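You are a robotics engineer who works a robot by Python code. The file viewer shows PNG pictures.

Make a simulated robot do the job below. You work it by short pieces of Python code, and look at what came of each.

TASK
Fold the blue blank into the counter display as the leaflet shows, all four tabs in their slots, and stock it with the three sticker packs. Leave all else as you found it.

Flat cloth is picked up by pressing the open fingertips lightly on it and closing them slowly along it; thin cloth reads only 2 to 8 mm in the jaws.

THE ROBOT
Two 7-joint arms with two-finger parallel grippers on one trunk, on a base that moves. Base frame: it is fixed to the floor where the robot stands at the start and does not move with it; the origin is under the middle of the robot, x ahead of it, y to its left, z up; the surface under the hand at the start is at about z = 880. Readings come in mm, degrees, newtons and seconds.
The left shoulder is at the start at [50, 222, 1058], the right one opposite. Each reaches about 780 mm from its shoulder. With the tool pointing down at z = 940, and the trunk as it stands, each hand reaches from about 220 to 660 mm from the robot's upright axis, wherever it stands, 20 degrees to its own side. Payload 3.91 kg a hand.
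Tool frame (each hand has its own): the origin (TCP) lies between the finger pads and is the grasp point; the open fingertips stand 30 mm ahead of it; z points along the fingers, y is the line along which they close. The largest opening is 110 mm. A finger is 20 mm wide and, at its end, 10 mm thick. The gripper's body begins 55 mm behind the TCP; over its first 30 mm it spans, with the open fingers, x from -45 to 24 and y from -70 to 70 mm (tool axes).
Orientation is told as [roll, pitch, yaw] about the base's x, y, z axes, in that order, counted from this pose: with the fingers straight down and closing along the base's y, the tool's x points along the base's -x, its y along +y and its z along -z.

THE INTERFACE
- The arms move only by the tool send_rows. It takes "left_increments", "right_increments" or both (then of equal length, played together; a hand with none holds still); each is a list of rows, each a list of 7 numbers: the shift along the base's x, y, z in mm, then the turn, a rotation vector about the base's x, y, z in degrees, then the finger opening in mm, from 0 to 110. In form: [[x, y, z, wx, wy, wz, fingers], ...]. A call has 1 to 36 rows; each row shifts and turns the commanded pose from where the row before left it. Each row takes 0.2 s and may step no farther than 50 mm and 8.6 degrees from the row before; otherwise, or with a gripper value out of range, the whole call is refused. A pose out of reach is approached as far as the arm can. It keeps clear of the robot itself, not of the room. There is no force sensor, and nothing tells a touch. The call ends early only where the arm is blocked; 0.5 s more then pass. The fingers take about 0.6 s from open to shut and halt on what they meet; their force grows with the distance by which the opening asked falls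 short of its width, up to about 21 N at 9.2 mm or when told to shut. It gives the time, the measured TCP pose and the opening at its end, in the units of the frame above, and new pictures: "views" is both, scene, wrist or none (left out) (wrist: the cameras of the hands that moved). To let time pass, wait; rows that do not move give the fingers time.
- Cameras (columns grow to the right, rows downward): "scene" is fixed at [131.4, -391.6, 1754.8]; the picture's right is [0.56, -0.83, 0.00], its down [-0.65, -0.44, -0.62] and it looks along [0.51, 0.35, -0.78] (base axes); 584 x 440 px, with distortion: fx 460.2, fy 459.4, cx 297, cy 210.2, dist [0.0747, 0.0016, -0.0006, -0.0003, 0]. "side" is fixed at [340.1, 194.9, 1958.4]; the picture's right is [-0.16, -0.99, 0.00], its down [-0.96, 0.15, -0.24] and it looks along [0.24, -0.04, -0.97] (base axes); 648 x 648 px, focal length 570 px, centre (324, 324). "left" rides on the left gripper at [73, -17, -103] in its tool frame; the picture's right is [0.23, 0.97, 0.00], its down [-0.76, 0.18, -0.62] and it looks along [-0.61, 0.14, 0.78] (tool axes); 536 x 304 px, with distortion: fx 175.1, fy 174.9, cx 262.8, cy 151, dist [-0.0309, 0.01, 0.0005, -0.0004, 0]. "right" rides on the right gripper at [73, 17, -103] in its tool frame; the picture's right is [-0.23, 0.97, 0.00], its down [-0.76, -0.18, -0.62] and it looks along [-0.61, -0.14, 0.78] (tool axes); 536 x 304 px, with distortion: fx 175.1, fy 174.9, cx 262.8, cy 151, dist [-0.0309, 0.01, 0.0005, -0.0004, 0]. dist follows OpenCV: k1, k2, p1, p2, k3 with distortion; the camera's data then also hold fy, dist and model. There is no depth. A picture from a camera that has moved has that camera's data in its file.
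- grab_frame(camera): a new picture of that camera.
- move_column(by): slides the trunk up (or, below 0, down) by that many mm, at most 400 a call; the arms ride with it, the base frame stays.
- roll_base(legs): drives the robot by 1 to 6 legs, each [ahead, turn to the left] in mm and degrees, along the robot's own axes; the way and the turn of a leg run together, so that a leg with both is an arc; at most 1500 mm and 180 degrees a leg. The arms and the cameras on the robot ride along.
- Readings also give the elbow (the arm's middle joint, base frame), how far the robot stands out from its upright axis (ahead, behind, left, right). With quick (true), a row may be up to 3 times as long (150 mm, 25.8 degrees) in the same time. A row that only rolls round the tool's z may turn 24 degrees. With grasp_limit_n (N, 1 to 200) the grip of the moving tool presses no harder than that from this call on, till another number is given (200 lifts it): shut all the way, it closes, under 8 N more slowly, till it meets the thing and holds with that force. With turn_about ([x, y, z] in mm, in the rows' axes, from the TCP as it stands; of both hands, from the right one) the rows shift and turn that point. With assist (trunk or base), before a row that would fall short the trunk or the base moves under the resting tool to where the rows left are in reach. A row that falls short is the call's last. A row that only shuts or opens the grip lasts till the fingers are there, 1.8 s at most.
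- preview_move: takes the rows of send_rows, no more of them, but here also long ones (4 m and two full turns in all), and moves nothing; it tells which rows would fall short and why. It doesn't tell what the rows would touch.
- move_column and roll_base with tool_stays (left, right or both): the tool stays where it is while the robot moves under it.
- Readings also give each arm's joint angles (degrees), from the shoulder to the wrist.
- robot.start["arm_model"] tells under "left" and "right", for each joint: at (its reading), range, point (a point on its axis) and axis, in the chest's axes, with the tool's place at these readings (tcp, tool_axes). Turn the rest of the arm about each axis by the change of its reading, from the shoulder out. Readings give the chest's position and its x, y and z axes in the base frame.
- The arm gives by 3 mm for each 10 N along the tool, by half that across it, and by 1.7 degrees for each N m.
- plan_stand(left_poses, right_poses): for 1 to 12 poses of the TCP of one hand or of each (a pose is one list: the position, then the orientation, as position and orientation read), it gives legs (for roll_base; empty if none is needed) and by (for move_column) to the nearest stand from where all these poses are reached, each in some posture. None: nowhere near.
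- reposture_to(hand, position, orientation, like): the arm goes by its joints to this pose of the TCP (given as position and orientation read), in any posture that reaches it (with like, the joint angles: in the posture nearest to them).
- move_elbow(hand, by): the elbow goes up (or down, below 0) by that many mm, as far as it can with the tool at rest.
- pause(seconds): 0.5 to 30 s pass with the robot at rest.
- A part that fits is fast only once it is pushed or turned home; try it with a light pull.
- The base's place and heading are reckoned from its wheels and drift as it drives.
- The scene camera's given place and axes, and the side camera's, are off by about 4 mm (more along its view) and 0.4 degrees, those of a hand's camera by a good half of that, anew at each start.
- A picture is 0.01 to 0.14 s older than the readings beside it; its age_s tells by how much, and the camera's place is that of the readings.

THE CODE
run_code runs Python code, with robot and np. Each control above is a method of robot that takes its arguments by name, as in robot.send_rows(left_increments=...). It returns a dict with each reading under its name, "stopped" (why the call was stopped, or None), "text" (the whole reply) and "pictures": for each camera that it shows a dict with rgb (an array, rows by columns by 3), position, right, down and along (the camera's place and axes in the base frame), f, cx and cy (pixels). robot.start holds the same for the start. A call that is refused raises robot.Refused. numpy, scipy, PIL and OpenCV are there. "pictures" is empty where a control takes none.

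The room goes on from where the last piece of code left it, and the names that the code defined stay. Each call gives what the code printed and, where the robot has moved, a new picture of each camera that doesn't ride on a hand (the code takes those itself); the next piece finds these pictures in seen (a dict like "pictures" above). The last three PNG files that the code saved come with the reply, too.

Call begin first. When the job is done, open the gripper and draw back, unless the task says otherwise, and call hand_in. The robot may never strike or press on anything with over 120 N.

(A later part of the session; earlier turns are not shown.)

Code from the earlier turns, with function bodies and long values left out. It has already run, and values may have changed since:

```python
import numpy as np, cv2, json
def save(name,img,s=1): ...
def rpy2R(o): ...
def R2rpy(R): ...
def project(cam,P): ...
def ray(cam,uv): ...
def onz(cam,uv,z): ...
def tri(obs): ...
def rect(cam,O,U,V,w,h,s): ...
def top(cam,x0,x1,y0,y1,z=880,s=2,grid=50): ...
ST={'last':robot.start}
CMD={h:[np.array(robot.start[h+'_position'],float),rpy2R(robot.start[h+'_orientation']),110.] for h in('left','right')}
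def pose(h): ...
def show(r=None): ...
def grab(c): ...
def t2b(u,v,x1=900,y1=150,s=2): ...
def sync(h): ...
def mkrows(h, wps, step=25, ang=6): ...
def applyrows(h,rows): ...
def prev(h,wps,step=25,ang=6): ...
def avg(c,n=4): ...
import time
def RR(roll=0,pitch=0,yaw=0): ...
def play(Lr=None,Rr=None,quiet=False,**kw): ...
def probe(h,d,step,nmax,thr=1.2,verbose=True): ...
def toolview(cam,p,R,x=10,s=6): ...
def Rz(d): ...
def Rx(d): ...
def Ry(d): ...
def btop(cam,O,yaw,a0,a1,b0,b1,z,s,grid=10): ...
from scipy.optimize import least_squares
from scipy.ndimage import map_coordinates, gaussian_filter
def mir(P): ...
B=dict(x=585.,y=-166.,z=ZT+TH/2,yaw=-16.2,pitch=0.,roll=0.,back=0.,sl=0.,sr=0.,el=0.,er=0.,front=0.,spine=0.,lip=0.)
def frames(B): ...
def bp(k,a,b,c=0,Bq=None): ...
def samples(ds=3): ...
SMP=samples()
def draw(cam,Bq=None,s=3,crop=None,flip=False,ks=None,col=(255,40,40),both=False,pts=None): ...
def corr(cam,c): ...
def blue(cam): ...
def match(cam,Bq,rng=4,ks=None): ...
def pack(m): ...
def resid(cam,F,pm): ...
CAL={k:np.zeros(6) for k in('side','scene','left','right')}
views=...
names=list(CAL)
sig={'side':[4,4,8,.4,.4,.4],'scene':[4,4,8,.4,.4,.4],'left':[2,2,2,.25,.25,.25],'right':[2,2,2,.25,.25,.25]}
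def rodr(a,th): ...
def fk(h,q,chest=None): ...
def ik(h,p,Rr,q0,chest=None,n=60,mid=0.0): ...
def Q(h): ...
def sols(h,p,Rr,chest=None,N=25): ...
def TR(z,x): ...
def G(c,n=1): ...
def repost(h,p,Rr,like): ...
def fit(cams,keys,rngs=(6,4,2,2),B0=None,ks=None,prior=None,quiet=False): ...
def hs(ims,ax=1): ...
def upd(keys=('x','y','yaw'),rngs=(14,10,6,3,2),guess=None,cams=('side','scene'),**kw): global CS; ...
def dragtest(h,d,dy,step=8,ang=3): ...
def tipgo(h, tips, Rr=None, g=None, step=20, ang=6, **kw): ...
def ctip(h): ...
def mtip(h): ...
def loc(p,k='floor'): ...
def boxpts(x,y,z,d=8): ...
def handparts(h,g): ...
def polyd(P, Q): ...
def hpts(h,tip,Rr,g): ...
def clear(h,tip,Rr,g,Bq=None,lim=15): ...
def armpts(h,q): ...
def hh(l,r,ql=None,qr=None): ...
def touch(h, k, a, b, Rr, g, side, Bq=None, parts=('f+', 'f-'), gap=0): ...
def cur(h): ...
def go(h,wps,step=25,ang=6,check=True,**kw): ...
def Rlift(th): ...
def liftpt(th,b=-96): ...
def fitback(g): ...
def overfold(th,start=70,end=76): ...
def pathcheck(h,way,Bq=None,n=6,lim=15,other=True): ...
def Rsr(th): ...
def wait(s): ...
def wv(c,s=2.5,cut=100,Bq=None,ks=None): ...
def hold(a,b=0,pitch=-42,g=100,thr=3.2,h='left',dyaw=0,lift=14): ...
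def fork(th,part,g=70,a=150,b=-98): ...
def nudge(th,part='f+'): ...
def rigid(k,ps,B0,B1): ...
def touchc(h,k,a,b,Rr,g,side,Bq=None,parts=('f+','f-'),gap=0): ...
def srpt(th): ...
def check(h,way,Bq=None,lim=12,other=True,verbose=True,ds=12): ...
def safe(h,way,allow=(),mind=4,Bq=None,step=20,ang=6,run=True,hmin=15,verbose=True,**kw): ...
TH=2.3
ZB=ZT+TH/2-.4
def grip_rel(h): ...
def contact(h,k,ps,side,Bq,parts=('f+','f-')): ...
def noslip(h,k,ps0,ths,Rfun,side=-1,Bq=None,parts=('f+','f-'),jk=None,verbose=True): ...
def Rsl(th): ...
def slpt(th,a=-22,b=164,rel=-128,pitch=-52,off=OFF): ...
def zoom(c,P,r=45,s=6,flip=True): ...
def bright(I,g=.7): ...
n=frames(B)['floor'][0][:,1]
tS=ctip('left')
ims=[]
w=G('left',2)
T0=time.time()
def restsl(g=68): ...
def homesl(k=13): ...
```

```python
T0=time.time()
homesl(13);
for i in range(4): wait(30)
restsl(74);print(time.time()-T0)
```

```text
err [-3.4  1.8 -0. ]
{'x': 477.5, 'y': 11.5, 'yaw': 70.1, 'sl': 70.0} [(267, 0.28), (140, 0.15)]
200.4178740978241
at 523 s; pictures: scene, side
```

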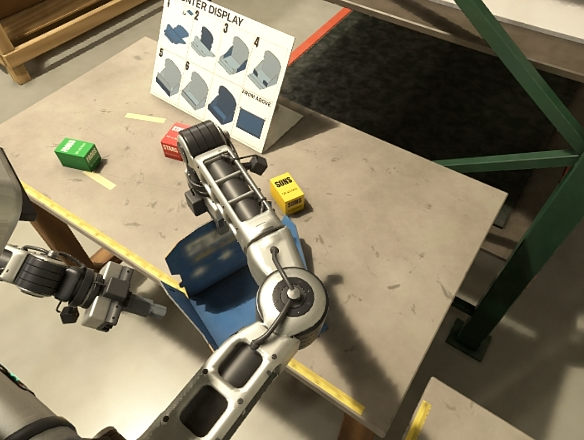

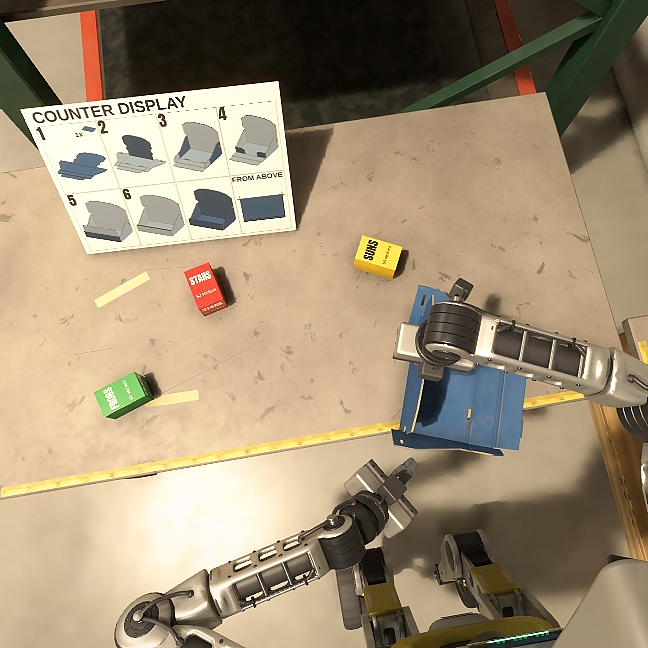

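```python
upd(keys=('x','y','yaw','sl','sr','back'),rngs=(3,2))
t=ctip('right');Rg=CMD['right'][1]
tipgo('right',[(t+[0,0,1.5],Rg,0)],quiet=True);tipgo('right',[(t+[0,0,1.5],Rg,50)],quiet=True)
RH=RR(0,-42,B['yaw']);th_=touch('right','floor',-48,0,RH,100,1)
way=[(t+[0,0,70],Rg,50),(t+[-30,-90,70],RR(0,-10,110),50),(bp('floor',-95,0,150),RR(0,-35,B['yaw']),100),(th_+[0,0,30],RH,100),(th_+[0,0,4],RH,100)]
safe('right',way,allow=('f+:floor','f-:floor','f+:table','f-:table'))
probe('right',[0,0,-1],1.5,8,thr=3.2,verbose=False);print(np.round(mtip('right')-ctip('right'),1))
upd(keys=('x','y','yaw','sl','sr','back'),rngs=(5,3,2))
save('a.png',hs([draw(CS[c],crop='auto',s=3) for c in('side','scene')]))
def bkpt(th,gap=0):
    Rr=RR(0,np.interp(th,[0,90],[8,-8]),B['yaw']);return (touchc('left','back',140,35,Rr,0,1,{**B,'back':th},gap=gap),Rr,0)
ql=Q('left')
for th in(95,75,50,25,0):
    ps=bkpt(th);ql,e,m=ik('left',ps[0]-ps[1][:,2]*30,ps[1],ql,mid=.2);print(th,np.round(ps[0]),clear('left',*ps,{**B,'back':th}),np.round(ql),round(e,1),round(m),hh(ps,cur('right'),ql,Q('right')))
```

```text
{'x': 477.7, 'y': 11.5, 'yaw': 70.1, 'sl': 69.9, 'sr': 54.6, 'back': 89.6} [(383, 0.23), (223, 0.18)]
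  right 0 [ 480.   10. 1112.] {} ik 0.0 mg 20 hh 143 [108, 7, -95, 70, 108, -94, -97]
  right 1 [ 450.  -80. 1112.] {} ik 0.0 mg 22 hh 173 [109, 30, -96, 90, 114, -88, -50]
  right 2 [ 445.  -78. 1032.] {} ik 0.0 mg 30 hh 147 [88, 51, -89, 114, 94, -56, -9]
  right 3 [461. -34. 919.] {} ik 0.0 mg 31 hh 85 [65, 44, -84, 105, 78, -42, -13]
  right 4 [461. -34. 893.] {'f+:floor': 4.1, 'f+:table': 5.9, 'f-:floor': 4.1, 'f-:table': 5.9} ik 0.0 mg 40 hh 87 [61, 42, -84, 102, 77, -40, -15]
right t 530.0 [454.8 -51.  914.5] [0.0, -41.7, 70.2] g 100.5 err [ 0.2  1.5 -1.2] [-0.3  0.1  0.1] J [62.5, 42.4, -85.0, 102.2, 77.0, -40.1, -14.6]
[0.7 2.  2.5]
{'x': 477.3, 'y': 11.7, 'yaw': 69.9, 'sl': 70.3, 'sr': 54.6, 'back': 89.7} [(527, 0.21), (412, 0.27)]
95 [ 436.    2. 1020.] {'f+:back': 0.1, 'f-:back': 0.2} [ 101.    9. -100.   87.   97.  -89.  147.] 0.0 25 44
75 [ 453.   47. 1016.] {'f+:back': 0.1, 'f-:back': 0.1} [ 104.   17. -104.   90.  100.  -84.  141.] 0.0 31 84
50 [472.  98. 989.] {'f+:back': 0.1, 'f-:back': 0.1} [  97.   27. -101.   91.   95.  -83.  133.] 0.0 32 121
25 [484. 133. 942.] {'f+:back': 0.1, 'f-:back': 0.1} [ 87.  33. -96.  88.  91. -81. 124.] 0.0 34 130
0 [489. 146. 884.] {'f+:back': 0.1, 'f+:table': 1.9, 'f-:back': 0.1, 'f-:table': 1.9} [ 76.  35. -91.  82.  87. -76. 117.] 0.0 39 124
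at 532 s; pictures: scene, side, a.png
```

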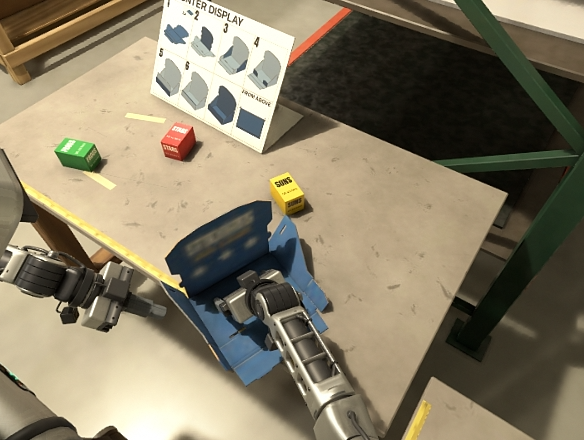

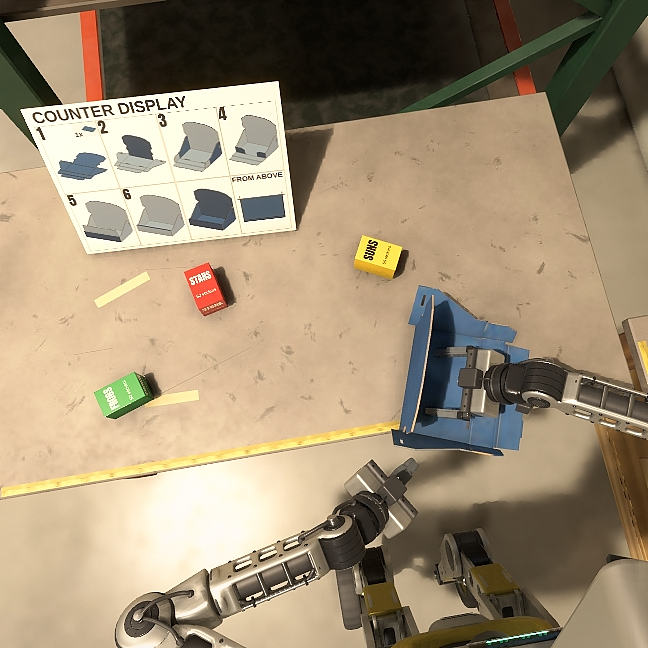

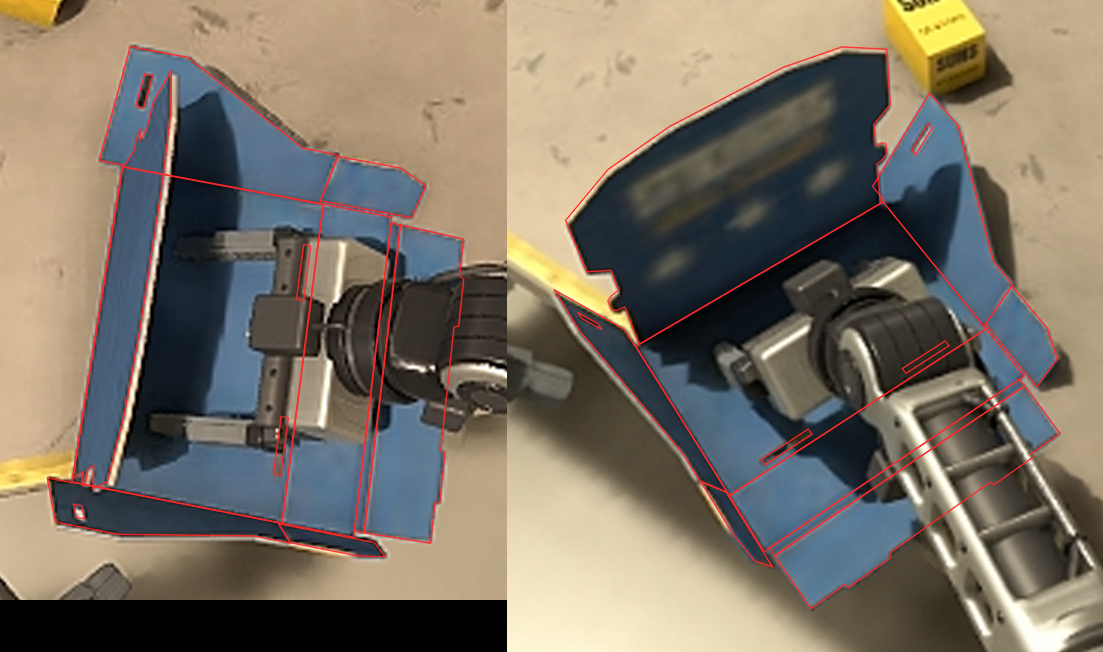

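```python
def bkpt(th,gap=0):
    Rr=RR(0,np.interp(th,[0,90],[0,8]),B['yaw']-180);return (touchc('left','back',142,35,Rr,0,1,{**B,'back':th},gap=gap) if th>0 else touch('left','back',142,35,Rr,0,1,{**B,'back':0},gap=gap),Rr,0)
def bkpt(th,gap=0):
    Rr=RR(0,np.interp(th,[0,90],[1,8]),B['yaw']-180);return (touchc('left','back',142,35,Rr,0,1,{**B,'back':th},gap=gap),Rr,0)
ql=Q('left')
for th in(90,75,50,25,10,0):
    ps=bkpt(th);ql,e,m=ik('left',ps[0]-ps[1][:,2]*30,ps[1],ql,mid=.2);print(th,np.round(ps[0]),clear('left',*ps,{**B,'back':th}),np.round(ql),round(e,1),round(m),hh(ps,cur('right'),ql,Q('right')))
s0=bkpt(90,10)
way=[([330,110,950],RR(0,-30,-70),0),([400,120,1080],RR(0,-10,-95),0),([420,80,1115],RR(0,0,-110),0),(s0[0]+[0,0,92],s0[1],0),s0]
safe('left',way)
dn=[bkpt(th) for th in list(range(88,7,-5))+[4]]
for worst,hm in check('left',dn,{**B,'back':-1},verbose=False): assert hm>15
tipgo('left',dn,step=10)
probe('left',[0,0,-1],1.5,12,thr=2.2,verbose=False);print(np.round(mtip('left'),1),np.round(mtip('left')-ctip('left'),1))
upd(keys=('x','y','yaw','sl','sr','back'),guess=dict(back=0),rngs=(5,3,2))
save('a.png',hs([draw(CS[c],crop='auto',s=3) for c in('side','scene')]))
```

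```text
90 [ 441.   13. 1022.] {'f+:back': 0.1, 'f-:back': 0.1} [ 103.   10. -102.   88.   99.  -88.  -34.] 0.0 27 65
75 [ 453.   48. 1018.] {'f+:back': 0.1, 'f-:back': 0.1} [ 103.   16. -103.   90.   98.  -87.  -38.] 0.0 28 94
50 [472.  99. 990.] {'f+:back': 0.1, 'f-:back': 0.1} [  98.   25. -101.   91.   93.  -85.  -45.] 0.0 30 135
25 [485. 135. 942.] {'f+:back': 0.1, 'f-:back': 0.1} [ 89.  31. -99.  89.  87. -83. -51.] 0.0 32 147
10 [489. 145. 907.] {'f+:back': 0.1, 'f-:back': 0.1} [ 83.  32. -96.  87.  83. -81. -54.] 0.0 34 154
0 [497. 166. 883.] {'f+:back': 0.1, 'f+:table': 1.9, 'f-:back': 0.1, 'f-:table': 1.9} [ 78.  34. -94.  83.  80. -79. -59.] 0.0 36 164
  left 0 [330. 110. 950.] {} ik 0.0 mg 4 hh 97 [60, 64, -76, 136, 71, -60, 1]
  left 1 [ 400.  120. 1080.] {} ik 0.0 mg 9 hh 141 [99, 44, -85, 110, 104, -89, -27]
  left 2 [ 420.   80. 1115.] {} ik 0.0 mg 22 hh 169 [112, 28, -95, 98, 110, -93, -40]
  left 3 [ 437.    4. 1114.] {} ik 0.0 mg 23 hh 119 [116, 8, -102, 83, 112, -92, -38]
  left 4 [ 437.    4. 1022.] {'f+:back': 11.0, 'f-:back': 11.0} ik 0.0 mg 24 hh 57 [105, 8, -104, 87, 101, -86, -34]
left t 538.1 [ 4.3270e+02 -3.0000e-01  1.0516e+03] [0.0, 8.0, -110.1] g 0.0 err [-3.  -0.3 -0.3] [ 0. -0.  0.] J [98.8, 9.4, -95.8, 87.8, 94.6, -92.8, -32.4]
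left t 545.5 [486.8 146.  921.6] [-0.4, 1.6, -110.2] g 0.0 err [-2.6 -0.6 -0.8] [ 0.4  0.3 -0.1] J [84.8, 31.1, -101.7, 85.6, 85.4, -76.6, -54.4]
[488.6 147.4 883.5] [-1.   0.1  1.6]
{'x': 477.8, 'y': 11.6, 'yaw': 69.9, 'sl': 70.5, 'sr': 54.6, 'back': -0.4} [(431, 0.22), (399, 0.2)]
at 550 s; pictures: scene, side, a.png
```

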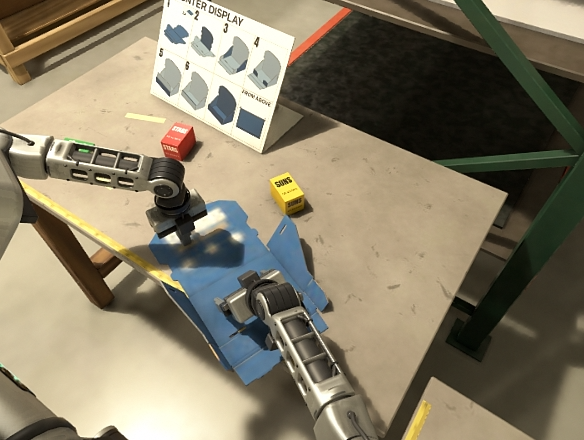

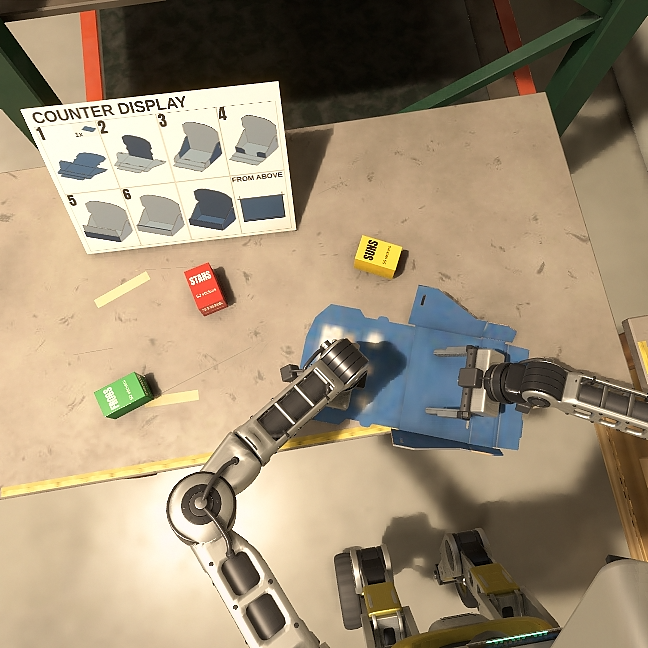

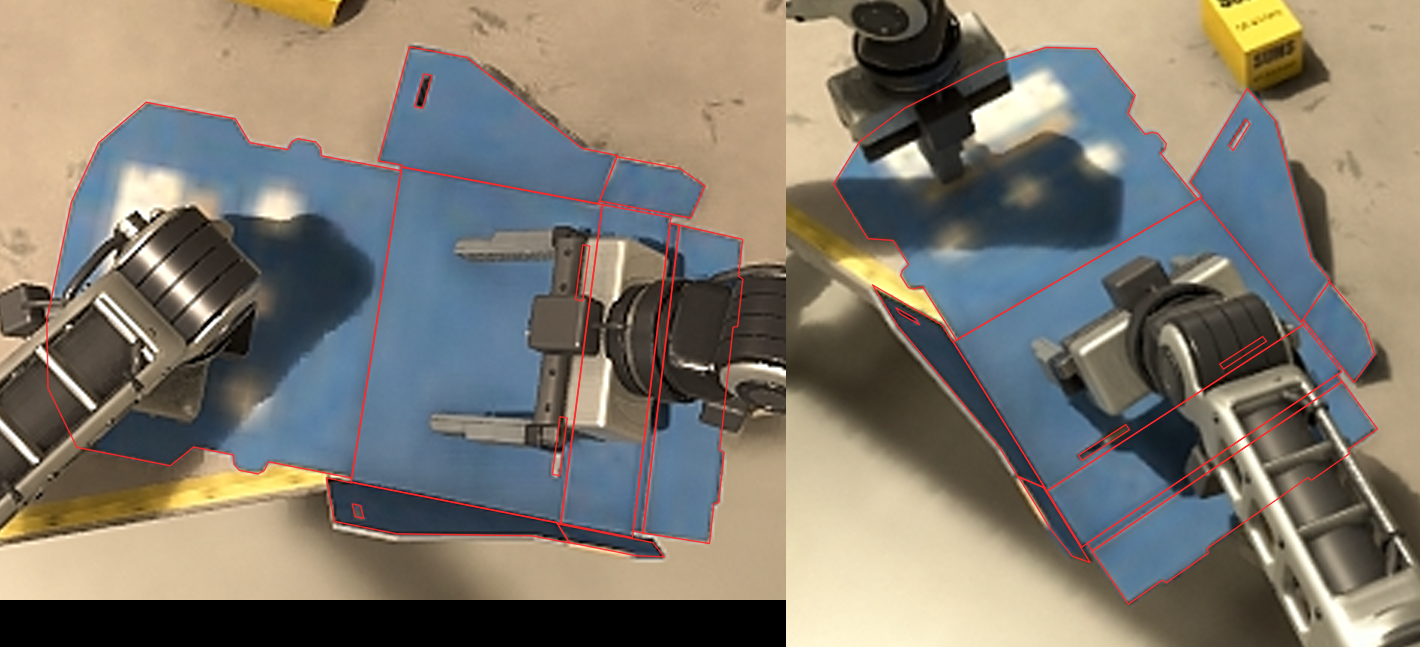

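```python
wait(30)
for th in(15,30,45,60):
    tipgo('left',[bkpt(a) for a in(th-10,th-5,th)],step=10,quiet=True);fitback(min(th,B['back']+10))
    if B['back']<th-4:break
```

```text
back 0.1 261 t 581.4
at 581 s; pictures: scene, side
```

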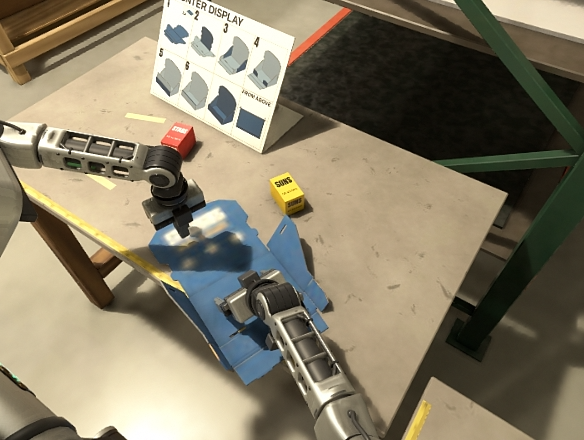

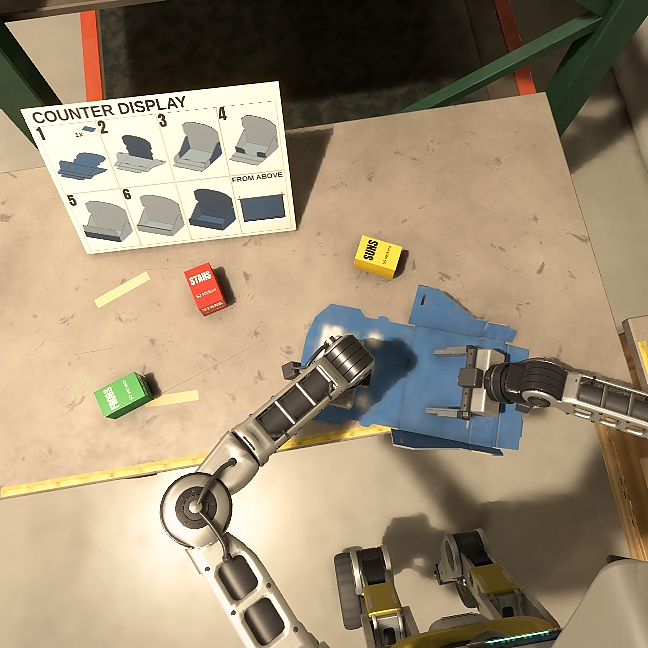

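```python
def matchr(cam,Bq,rng=4,ks=None):
    F=frames(Bq);I=cam['rgb'].astype(float);bn,bl=blue(cam);out=[];ts=np.arange(-rng-4,rng+4.01,.25);H,Wd=bl.shape
    for k,Qs in SMP.items():
        if ks is not None and k not in ks:continue
        R_,t=F[k];P=t+Qs[:,:2]@R_[:,:2].T;uv,z=project(cam,P)
        T=np.stack([-Qs[:,3],Qs[:,2]],1)@R_[:,:2].T;tv=project(cam,P+T*.5)[0]-uv;tv/=np.linalg.norm(tv,axis=1,keepdims=True)+1e-9
        nn=np.stack([-tv[:,1],tv[:,0]],1);No=Qs[:,2:4]@R_[:,:2].T;D=cam['position']-P;D/=np.linalg.norm(D,axis=1,keepdims=True)
        X=uv[:,None,:]+nn[:,None,:]*ts[None,:,None]
        ok=(z>20)&(X[...,0].min(1)>1)&(X[...,1].min(1)>1)&(X[...,0].max(1)<Wd-2)&(X[...,1].max(1)<H-2)&((No*D).sum(1)>.25)&(Qs[:,4]==0)
        V=map_coordinates(I[...,0],[X[...,1],X[...,0]],order=1);Vn=map_coordinates(bn,[X[...,1],X[...,0]],order=1)
        for i in np.where(ok)[0]:
            w=int(np.clip(round(4*(cam['f']*TH/z[i]/2+1.5)),8,16));v=V[i];sc=v[w:-w]-np.maximum(v[:-2*w],v[2*w:]);good=(Vn[i][:-2*w]>.03)|(Vn[i][2*w:]>.03)
            sc=np.where(good&(np.abs(ts[w:-w])<=rng),sc,-99);j=np.argmax(sc)
            if sc[j]<22:continue
            seg=np.maximum(v[j:j+2*w+1]-max(v[j],v[j+2*w]),0);out.append((k,Qs[i,:2],uv[i]+nn[i]*(seg*ts[j:j+2*w+1]).sum()/seg.sum(),nn[i]))
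    return out
def scan(cams,key,lo,hi,ks,st=1.,B0=None):
    B0=B0 or B;res=[]
    for a in np.arange(lo,hi+.01,st):
        Bq={**B0,key:a};res.append((sum(int((np.abs(resid(c,frames(Bq),pack(matchr(c,Bq,1.5,ks))))<.8).sum()) for c in cams),a))
    nb,a=max(res);Bq={**B0,key:a}
    for it in range(2):
        pms=[pack(matchr(c,Bq,2,ks)) for c in cams]
        s=least_squares(lambda x:np.concatenate([resid(c,frames({**Bq,key:x[0]}),pm) for c,pm in zip(cams,pms)]+[(x-a)*.01]),[Bq[key]],loss='cauchy',f_scale=.6);Bq[key]=float(s.x[0])
    print(key,round(Bq[key],1),'n',nb);return Bq[key]
B['back']=0
hold(-48,-22,-42,g=70,h='right')
upd(keys=('x','y','yaw','sr'),rngs=(3,2),ks=['back','sr','er','lip','front'])
scan(list(CS.values()),'sl',60,80,['sl']);scan([CS['side']],'sl',60,80,['sl']);scan([CS['scene']],'sl',60,80,['sl'])
def slpt(th,a=-22,b=164):
    Rr=RR(0,np.interp(th,[90,120],[-52,-42]),B['yaw']-128);Bq={**B,'sl':th};return (touchc('left','sl',a,b,Rr,0,-1,Bq),Rr,0)
for th in(70,90,105,120): print(th,np.round(slpt(th)[0]),clear('left',*slpt(th),{**B,'sl':th}),{k:v for k,v in clear('right',*cur('right'),{**B,'sl':th},lim=25).items() if 'sl' in k or 'el' in k},hh(slpt(th),cur('right'),None,Q('right')))
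n=frames(B)['floor'][0][:,1]
way=[([400,150,960],RR(0,-20,-85),0),([335,100,945],RR(0,-40,-65),0),(slpt(62)[0]+n*8,slpt(62)[1],0)]
safe('left',way)
```

```text
right holds [-46.1 -21.7   8.4] press [0.4 1.9 3.5]
{'x': 477.8, 'y': 11.4, 'yaw': 69.7, 'sr': 54.5} [(337, 0.2), (318, 0.18)]
sl 68.6 n 68
sl 68.5 n 23
sl 68.7 n 45
70 [342.  34. 932.] {'f+:sl': 0.2, 'f-:sl': 5.9} {} 100
90 [362.  27. 936.] {'f+:sl': 0.1, 'f-:sl': 6.3} {} 82
105 [376.  22. 934.] {'f+:sl': 0.1, 'f-:sl': 6.1} {} 72
120 [390.  17. 929.] {'f+:sl': 0.1, 'f-:sl': 5.5} {} 63
  left 0 [400. 150. 960.] {} ik 0.0 mg 29 hh 154 [80, 56, -87, 115, 92, -69, -28]
  left 1 [335. 100. 945.] {} ik 0.0 mg 6 hh 152 [60, 68, -84, 138, 61, -44, 8]
  left 2 [327.  39. 928.] {} ik 0.0 mg 5 hh 114 [40, 58, -79, 139, 25, -41, 32]
left t 587.7 [311.9  58.8 946.7] [-0.3, -52.1, -58.1] g 0.0 err [-2.7 -0.7  0.4] [-0.2  0.1 -0. ] J [49.5, 59.1, -89.1, 139.3, 20.1, -38.6, 40.1]
at 588 s; pictures: scene, side
```

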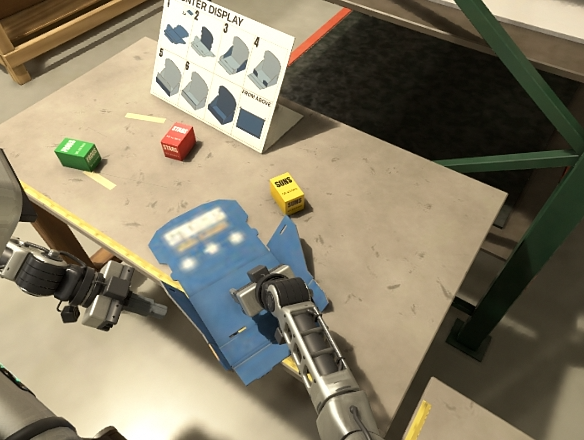

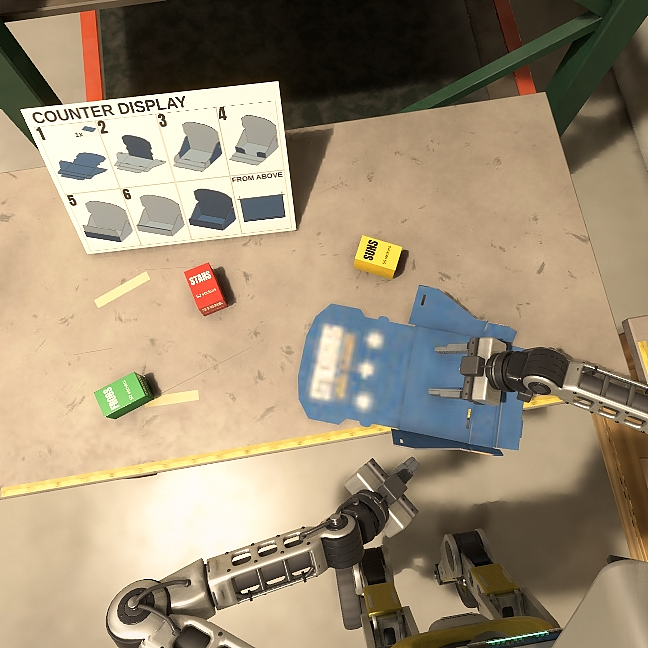

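```python
def meas(key,lo,hi,ks=None):
    global CS
    CS={c:G(c) for c in('side','scene')};B[key]=scan(list(CS.values()),key,lo,hi,ks or [key]);return B[key]
def oversl(th,hold_s=25,start=66,end=74):
    tipgo('left',[slpt(a) for a in list(np.arange(start,th-2,6))+[th]],step=6,quiet=True)
    a=meas('sl',th-12,th+4);A1=hs([draw(CS[c],crop='auto',s=3) for c in('side','scene')]);print('err',np.round(mtip('left')-ctip('left'),1))
    wait(hold_s)
    tipgo('left',[slpt(a) for a in list(np.arange(th-6,end+2,-6))+[end]],step=6,quiet=True)
    meas('sl',72,104);save('a.png',hs([A1,hs([draw(CS[c],crop='auto',s=3) for c in('side','scene')])],0))
oversl(113)
```

```text
sl 107.7 n 90
err [-1.7  0.6  0.2]
sl 84.0 n 61
at 620 s; pictures: scene, side, a.png
```

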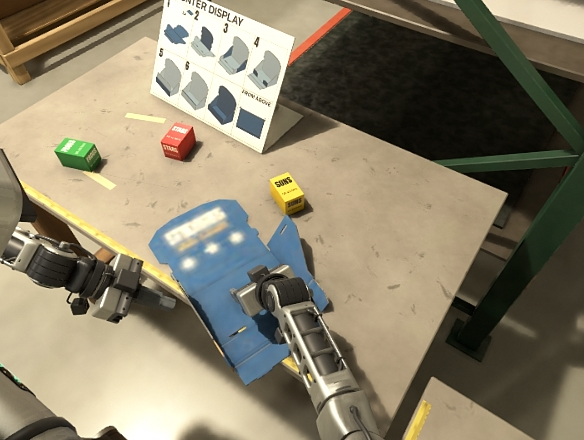

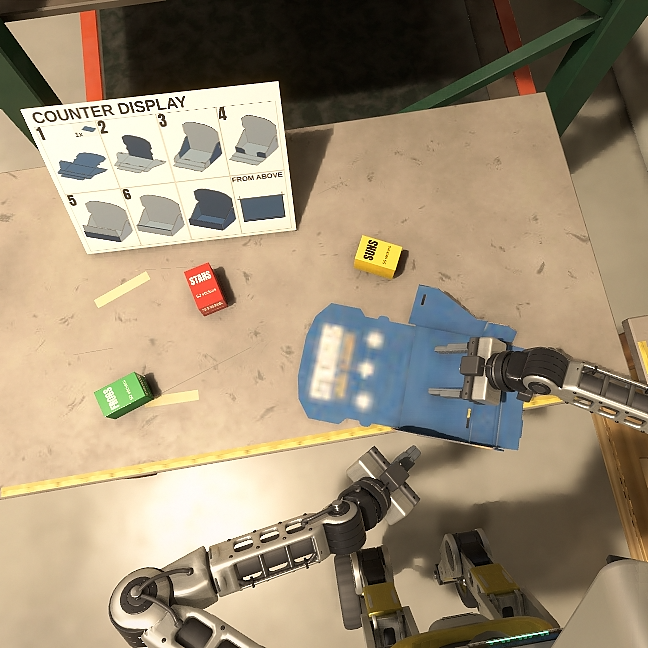

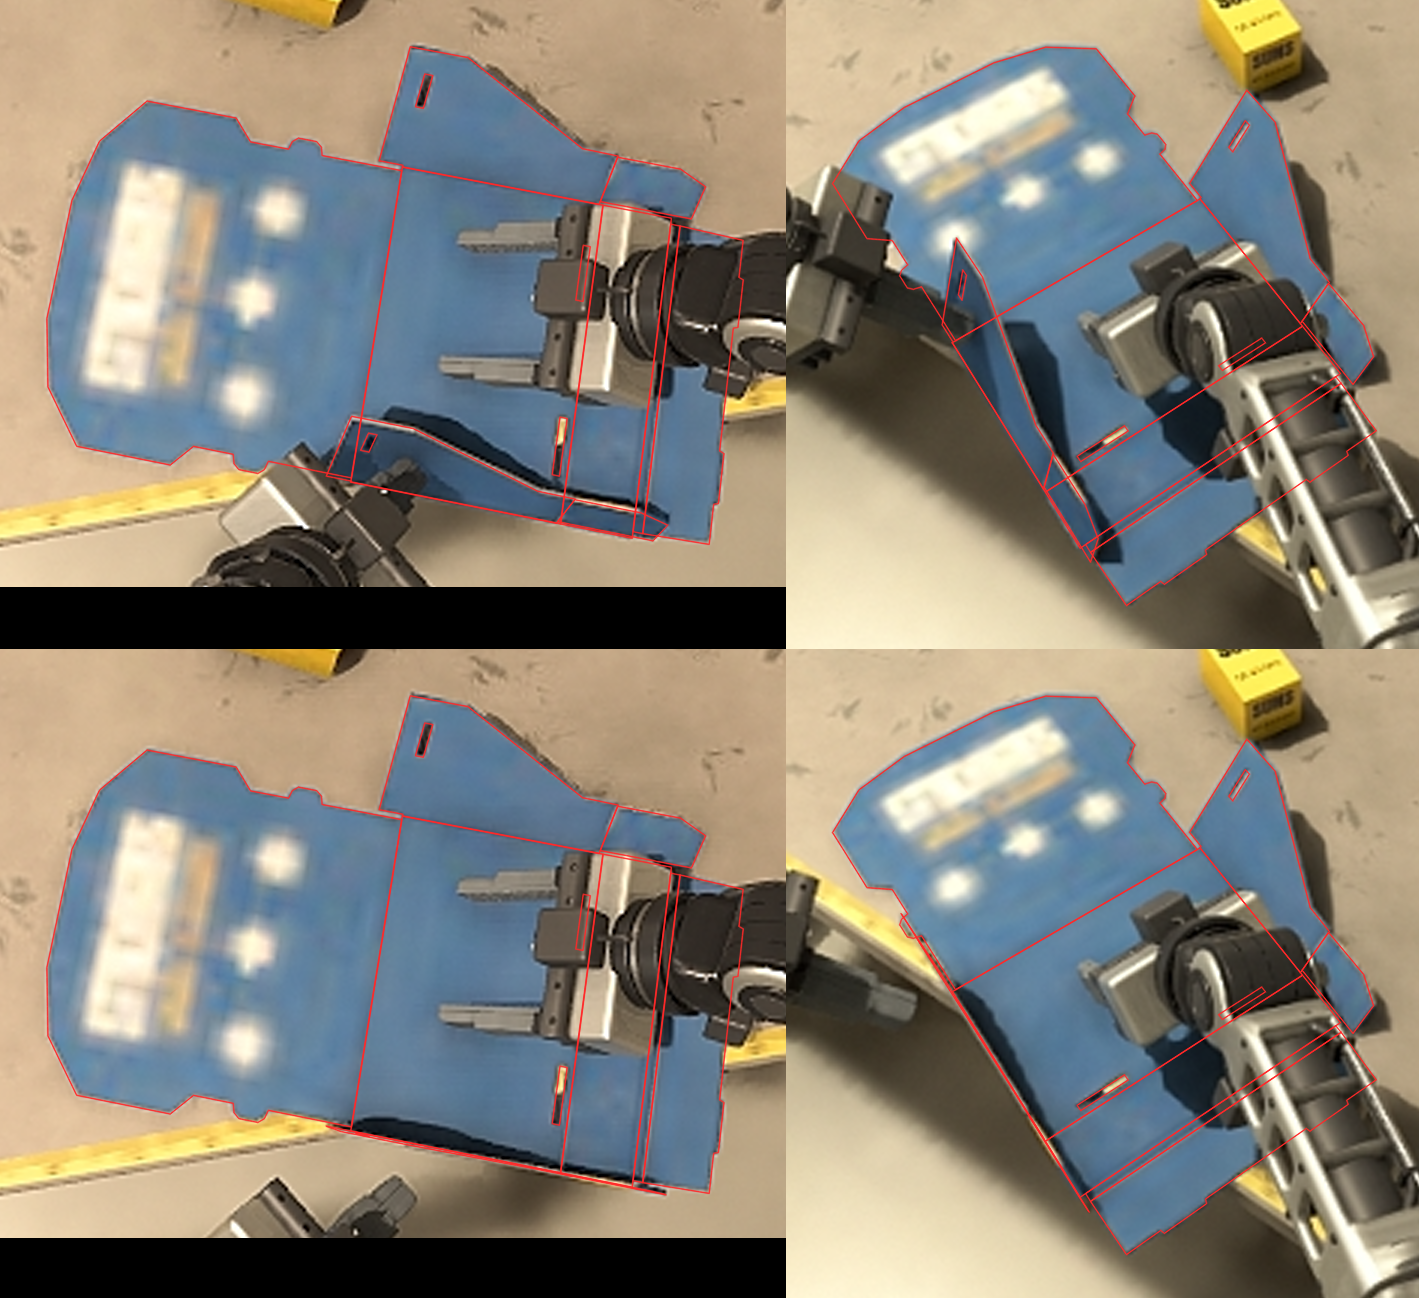

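```python
print(clear('right',*cur('right'),{**B,'sl':119},lim=25))
oversl(122.5,25,80,80)
```

```text
{'f+:floor': 0.0, 'f+:table': -1.1, 'f-:floor': 0.0, 'f-:table': -1.1}
sl 114.1 n 89
err [-4.5  0.3  2.1]
sl 89.8 n 100
at 651 s; pictures: scene, side, a.png
```

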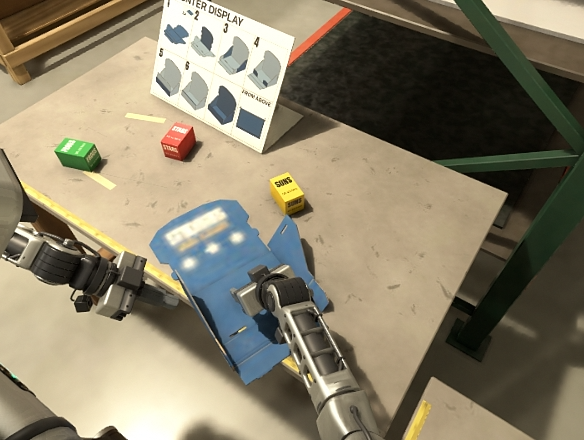

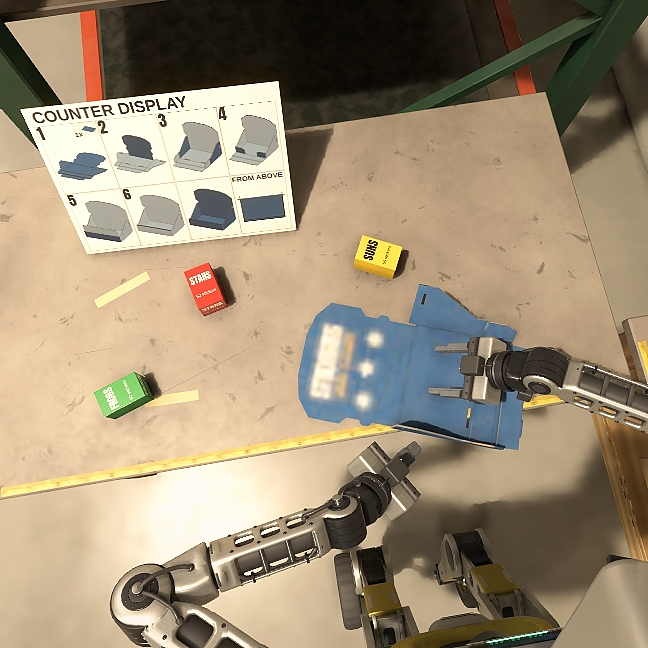

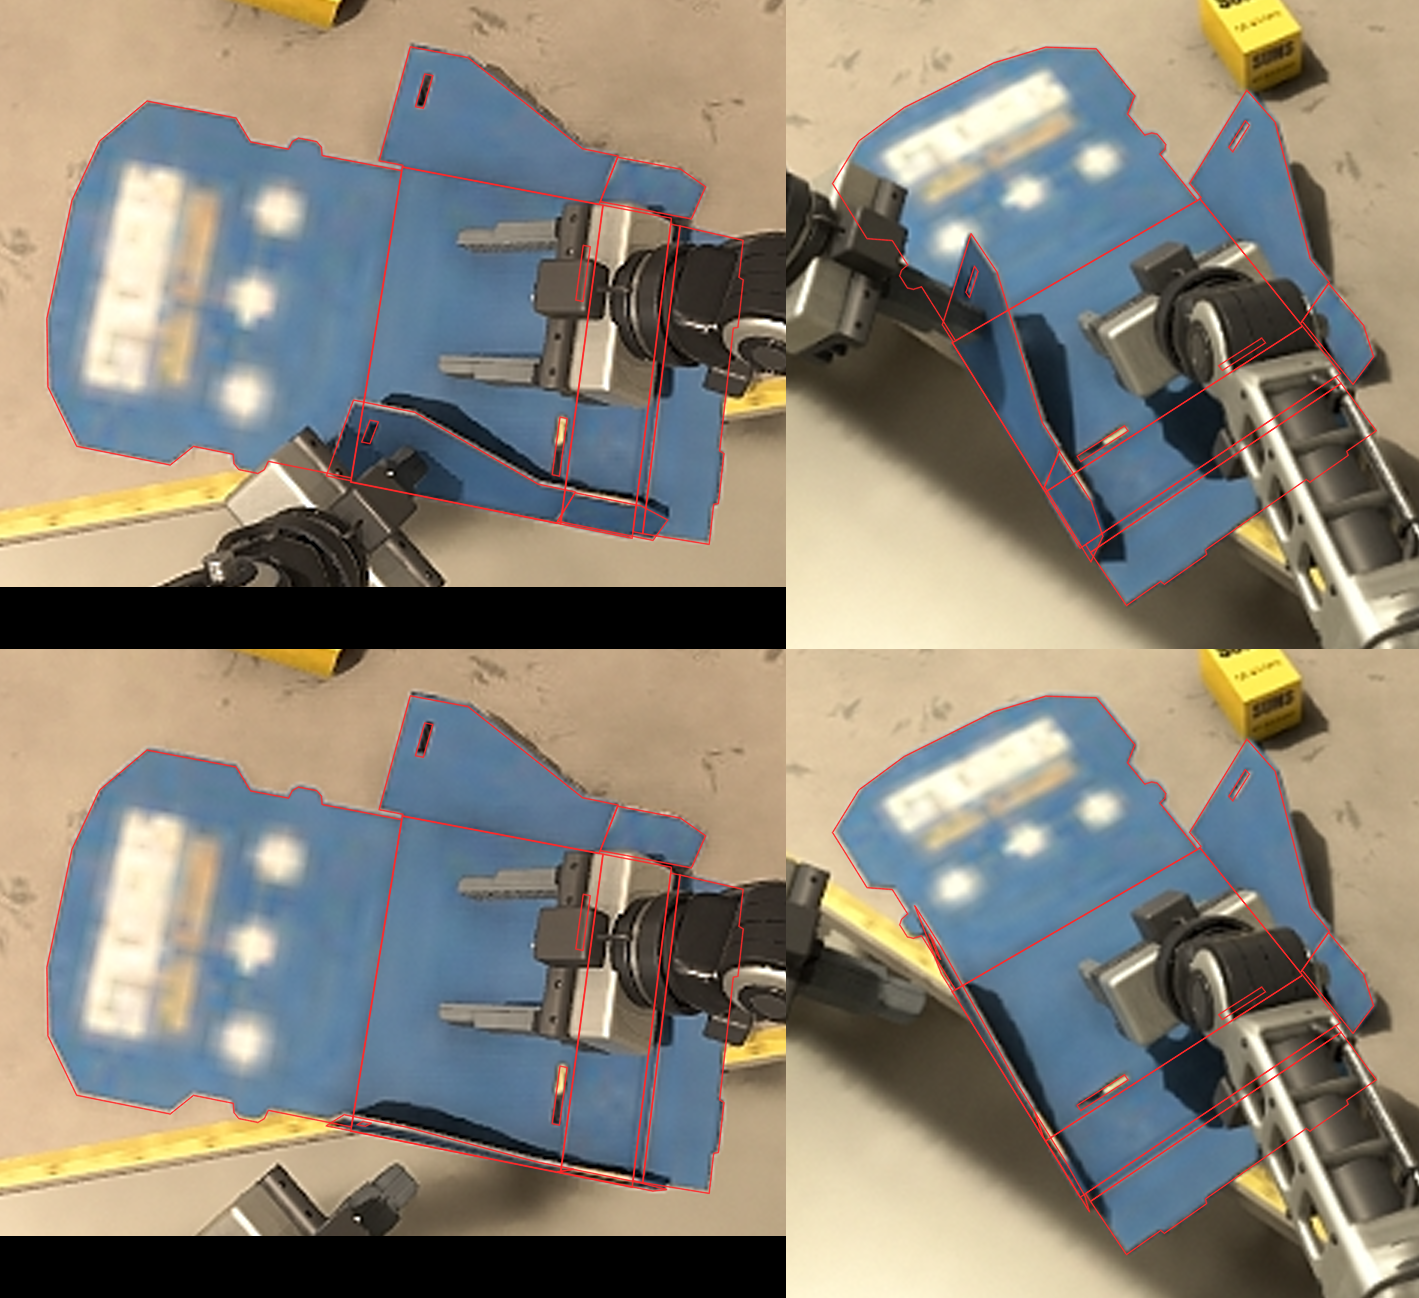

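```python
Rv=RR(0,0,B['yaw']-180)
def forks(h,k,th,part,side,a=-8,r=70,g=50,Rr=None):
    Rr=Rv if Rr is None else Rr;sg=1 if k=='sl' else -1
    return (touch(h,k,a,sg*(102+r),Rr,g,side,{**B,k:th},parts=(part,)),Rr,g)
c0=bp('sl',-8,172,Bq={**B,'sl':88})
way=[(ctip('left')+n*8+[0,10,10],CMD['left'][1],0),([360,60,1000],RR(0,-25,-80),30),(c0+[0,0,50],Rv,50),(c0,Rv,50)]
safe('left',way)
for th in(82,77):
    ps=forks('left','sl',th,'f+',1);print(np.round(ps[0]),clear('left',*ps,{**B,'sl':th}))
    tipgo('left',[ps],step=5,quiet=True);meas('sl',70,92)
    tipgo('left',[(bp('sl',-8,172,Bq={**B,'sl':84}),Rv,50)],step=5,quiet=True);wait(1.5);meas('sl',70,92)
save('a.png',hs([draw(CS[c],crop='auto',s=3) for c in('side','scene')]))
```

```text
left 0 [344.  43. 945.] {} ik 0.0 mg 6 hh 96 [55, 60, -88, 138, 28, -38, 37]
  left 1 [ 360.   60. 1000.] {'f+:sl': 11.4} ik 0.0 mg 6 hh 96 [84, 48, -87, 126, 87, -66, -2]
  left 2 [ 377.   40. 1002.] {} ik 0.0 mg 21 hh 62 [96, 24, -96, 109, 94, -85, -26]
  left 3 [377.  40. 952.] {} ik 0.0 mg 32 hh 52 [92, 23, -101, 108, 89, -80, -26]
left t 655.3 [376.7  41.2 980.8] [-0.2, 0.1, -110.2] g 50.0 err [-0.4  1.1 -0.7] [0.2 0.2 0.1] J [93.9, 22.9, -102.3, 108.0, 90.3, -78.9, -25.6]
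[348.  51. 948.] {'f+:sl': 0.1}
sl 76.6 n 10
sl 79.5 n 22
[343.  53. 945.] {'f+:sl': 0.1}
sl 86.4 n 9
sl 79.4 n 21
at 665 s; pictures: scene, side, a.png
```

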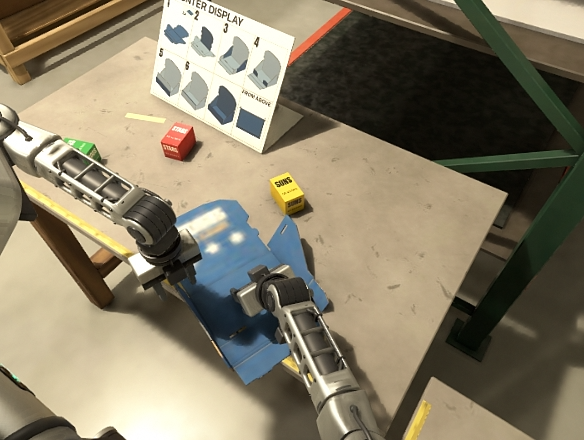

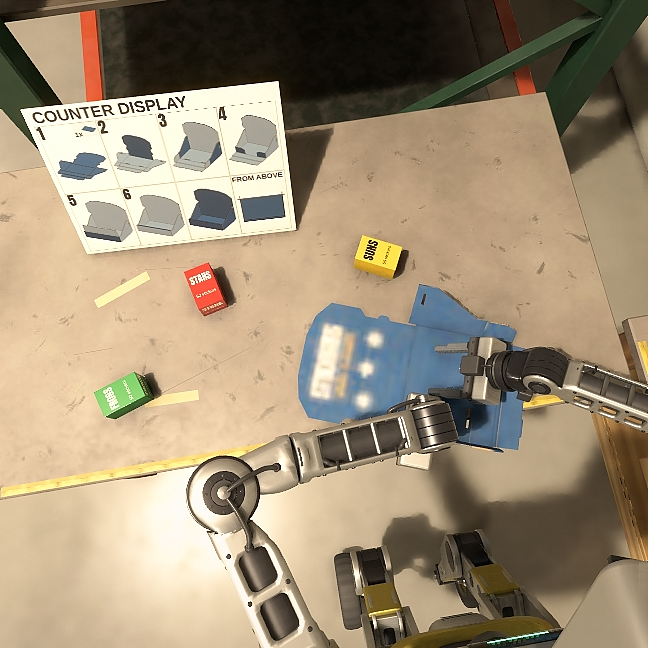

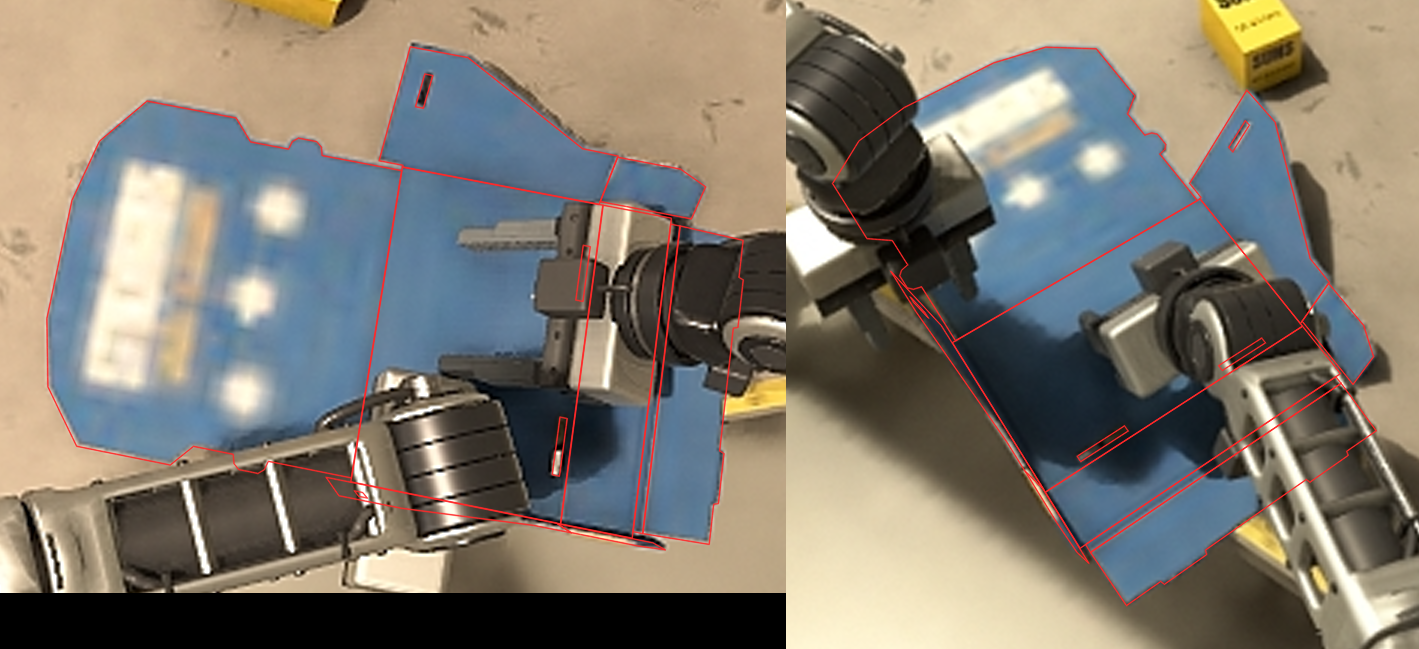

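```python
def face(cam,R_,t): return np.sign((cam['position']-t)@R_[:,2])*TH/2
def match(cam,Bq,rng=4,ks=None):
    F=frames(Bq);bn,bl=blue(cam);out=[];ts=np.arange(-rng-2,rng+2.01,.25);H,Wd=bl.shape
    for k,Qs in SMP.items():
        if ks is not None and k not in ks:continue
        R_,t=F[k];c0=face(cam,R_,t);P=t+Qs[:,:2]@R_[:,:2].T+c0*R_[:,2];uv,z=project(cam,P)
        D=cam['position']-P;inc=np.abs(D@R_[:,2])/np.linalg.norm(D,axis=1)
        T=np.stack([-Qs[:,3],Qs[:,2]],1)@R_[:,:2].T;tv=project(cam,P+T*.5)[0]-uv;tv/=np.linalg.norm(tv,axis=1,keepdims=True)+1e-9
        nn=np.stack([-tv[:,1],tv[:,0]],1);no=project(cam,P+Qs[:,2:4]@R_[:,:2].T*.5)[0]-uv;nn*=np.sign((nn*no).sum(1))[:,None]
        X=uv[:,None,:]+nn[:,None,:]*ts[None,:,None]
        ok=(z>20)&(X[...,0].min(1)>1)&(X[...,1].min(1)>1)&(X[...,0].max(1)<Wd-2)&(X[...,1].max(1)<H-2)&(Qs[:,4]==0)&(inc>.12)
        V=map_coordinates(bl,[X[...,1],X[...,0]],order=1);Vn=map_coordinates(bn,[X[...,1],X[...,0]],order=1)
        for i in np.where(ok)[0]:
            v=V[i];g=v[:-16]-v[16:];cand=(Vn[i][:-16]>.12)&(Vn[i][16:]<-.03)
            if not cand.any():continue
            j=np.argmax(np.where(cand,g,-1e9)-np.abs(ts[8:-8])*1.5);lo=max(0,j-2);seg=v[lo:j+19];mid=(seg[:3].mean()+seg[-3:].mean())/2
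            c=np.where((seg[:-1]>=mid)&(seg[1:]<mid))[0]
            if len(c)!=1:continue
            c=c[0];tt=ts[lo+c]+.25*(seg[c]-mid)/(seg[c]-seg[c+1]);out.append((k,Qs[i,:2],uv[i]+nn[i]*tt,nn[i],c0))
    return out
def pack(m):
    d={}
    for e in m:d.setdefault(e[0],[]).append([*e[1],*e[2],*e[3],e[4] if len(e)>4 else 0])
    return {k:np.array(v) for k,v in d.items()}
def resid(cam,F,pm):
    o=[np.zeros(0)]
    for k,A in pm.items():
        R_,t=F[k];o.append(((project(cam,t+A[:,[0,1,6]]@R_.T)[0]-A[:,2:4])*A[:,4:6]).sum(1))
    return np.concatenate(o)
V2=[('left',avg('left',2)),('right',avg('right',2))]
c0=ctip('left')
safe('left',[(c0+[0,0,50],Rv,50),([440,120,990],RR(0,-10,-110),110)],verbose=False);V2.append(('left',avg('left',2)))
safe('left',[([470,170,950],RR(0,-20,-60),110)],verbose=False);V2.append(('left',avg('left',2)))
safe('left',[([470,190,950],RR(0,-10,30),110)],verbose=False);V2.append(('left',avg('left',2)))
safe('left',[([420,330,1000],RR(0,-30,-60),110)],verbose=False);V2.append(('left',avg('left',2)))
V2+=[('side',avg('side',3)),('scene',avg('scene',3))]
B0f=dict(x=584.2,y=-165.3,z=ZB,yaw=-16.48,pitch=0.,roll=0.,back=0.,sl=0.,sr=0.,el=0.,er=0.,front=0.,spine=0.,lip=0.)
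sets=[[B0f,views,None],[dict(B),V2,['back','sr','er','lip','front','floor']]]
def calib(sets,rngs=(4,3,2,2)):
    for rng in rngs:
        pms=[[pack(match(corr(c,CAL[n_]),Bq,rng,ks)) for n_,c in vs] for Bq,vs,ks in sets];m=3*len(sets)
        def f(x):
            cs={n_:x[m+6*i:m+6+6*i] for i,n_ in enumerate(names)};o=[cs[n_]/sig[n_]*.5 for n_ in names]
            for j,(Bq,vs,ks) in enumerate(sets):
                F=frames({**Bq,'x':x[3*j],'y':x[3*j+1],'yaw':x[3*j+2]});o+=[resid(corr(c,cs[n_]),F,pm)*.4 for (n_,c),pm in zip(vs,pms[j])]
            return np.concatenate(o)
        s=least_squares(f,np.concatenate([[Bq['x'],Bq['y'],Bq['yaw']] for Bq,_,_ in sets]+[CAL[n_] for n_ in names]),loss='soft_l1',f_scale=.3)
        for j,(Bq,_,_) in enumerate(sets):Bq['x'],Bq['y'],Bq['yaw']=map(float,s.x[3*j:3*j+3])
        for i,n_ in enumerate(names):CAL[n_]=s.x[m+6*i:m+6+6*i]
    print(np.round(s.x[:m],2),{n_:np.round(CAL[n_],2).tolist() for n_ in names})
    for j,(Bq,vs,ks) in enumerate(sets):print([(n_,len(r),round(float(np.median(np.abs(r))),2) if len(r) else 0) for n_,r in [(n_,resid(corr(c,CAL[n_]),frames(Bq),pm)) for (n_,c),pm in zip(vs,pms[j])]])
CAL_old={k:v.copy() for k,v in CAL.items()}
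calib(sets)
print(B['x'],B['y'],B['yaw'])
```

```text
left t 667.6 [ 439.9  124.3 1019.3] [0.0, -10.0, -110.1] g 109.7 err [-1.9 -0.6 -0.2] [ 0.   0.  -0.1] J [92.4, 39.5, -95.1, 99.9, 99.0, -79.8, -50.7]
left t 670.6 [463.5 179.4 979.9] [-0.4, -20.0, -60.1] g 109.7 err [-1.4  0.5  1.7] [-0.2  0.3 -0.2] J [85.6, 53.4, -96.6, 105.0, 88.4, -61.1, -9.2]
left t 674.2 [463.2 187.2 979.8] [-0.2, -10.0, 30.1] g 109.7 err [-2.3 -0.2  0.3] [-0.2 -0.1  0.1] J [86.8, 43.4, -96.5, 104.2, 75.5, -82.1, 92.7]
left t 677.8 [ 408.9  342.2 1027.1] [-0.2, -30.0, -60.1] g 109.7 err [-3.6 -0.8  1.1] [-0.1  0.2 -0.2] J [83.4, 85.9, -89.1, 108.5, 108.2, -61.7, -43.5]
[ 585.75 -166.04  -16.69  481.7    11.19   69.18] {'side': [3.39, 2.36, 4.94, 0.08, -0.06, 0.31], 'scene': [-2.34, 4.49, 9.43, 0.03, 0.47, -0.14], 'left': [1.47, 0.33, 0.94, -0.28, 0.06, -0.04], 'right': [-2.01, -0.74, 0.15, 0.03, 0.07, 0.44]}
[('side', 511, 0.18), ('scene', 434, 0.14), ('left', 212, 0.36), ('left', 149, 0.21), ('left', 102, 0.52), ('right', 175, 0.24), ('right', 285, 0.32), ('left', 363, 0.24)]
[('left', 149, 0.58), ('right', 98, 0.58), ('left', 162, 0.55), ('left', 255, 0.36), ('left', 134, 0.28), ('left', 287, 0.76), ('side', 404, 0.27), ('scene', 387, 0.2)]
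477.79960000565785 11.432109029421923 69.70953020767135
at 678 s; pictures: scene, side
```

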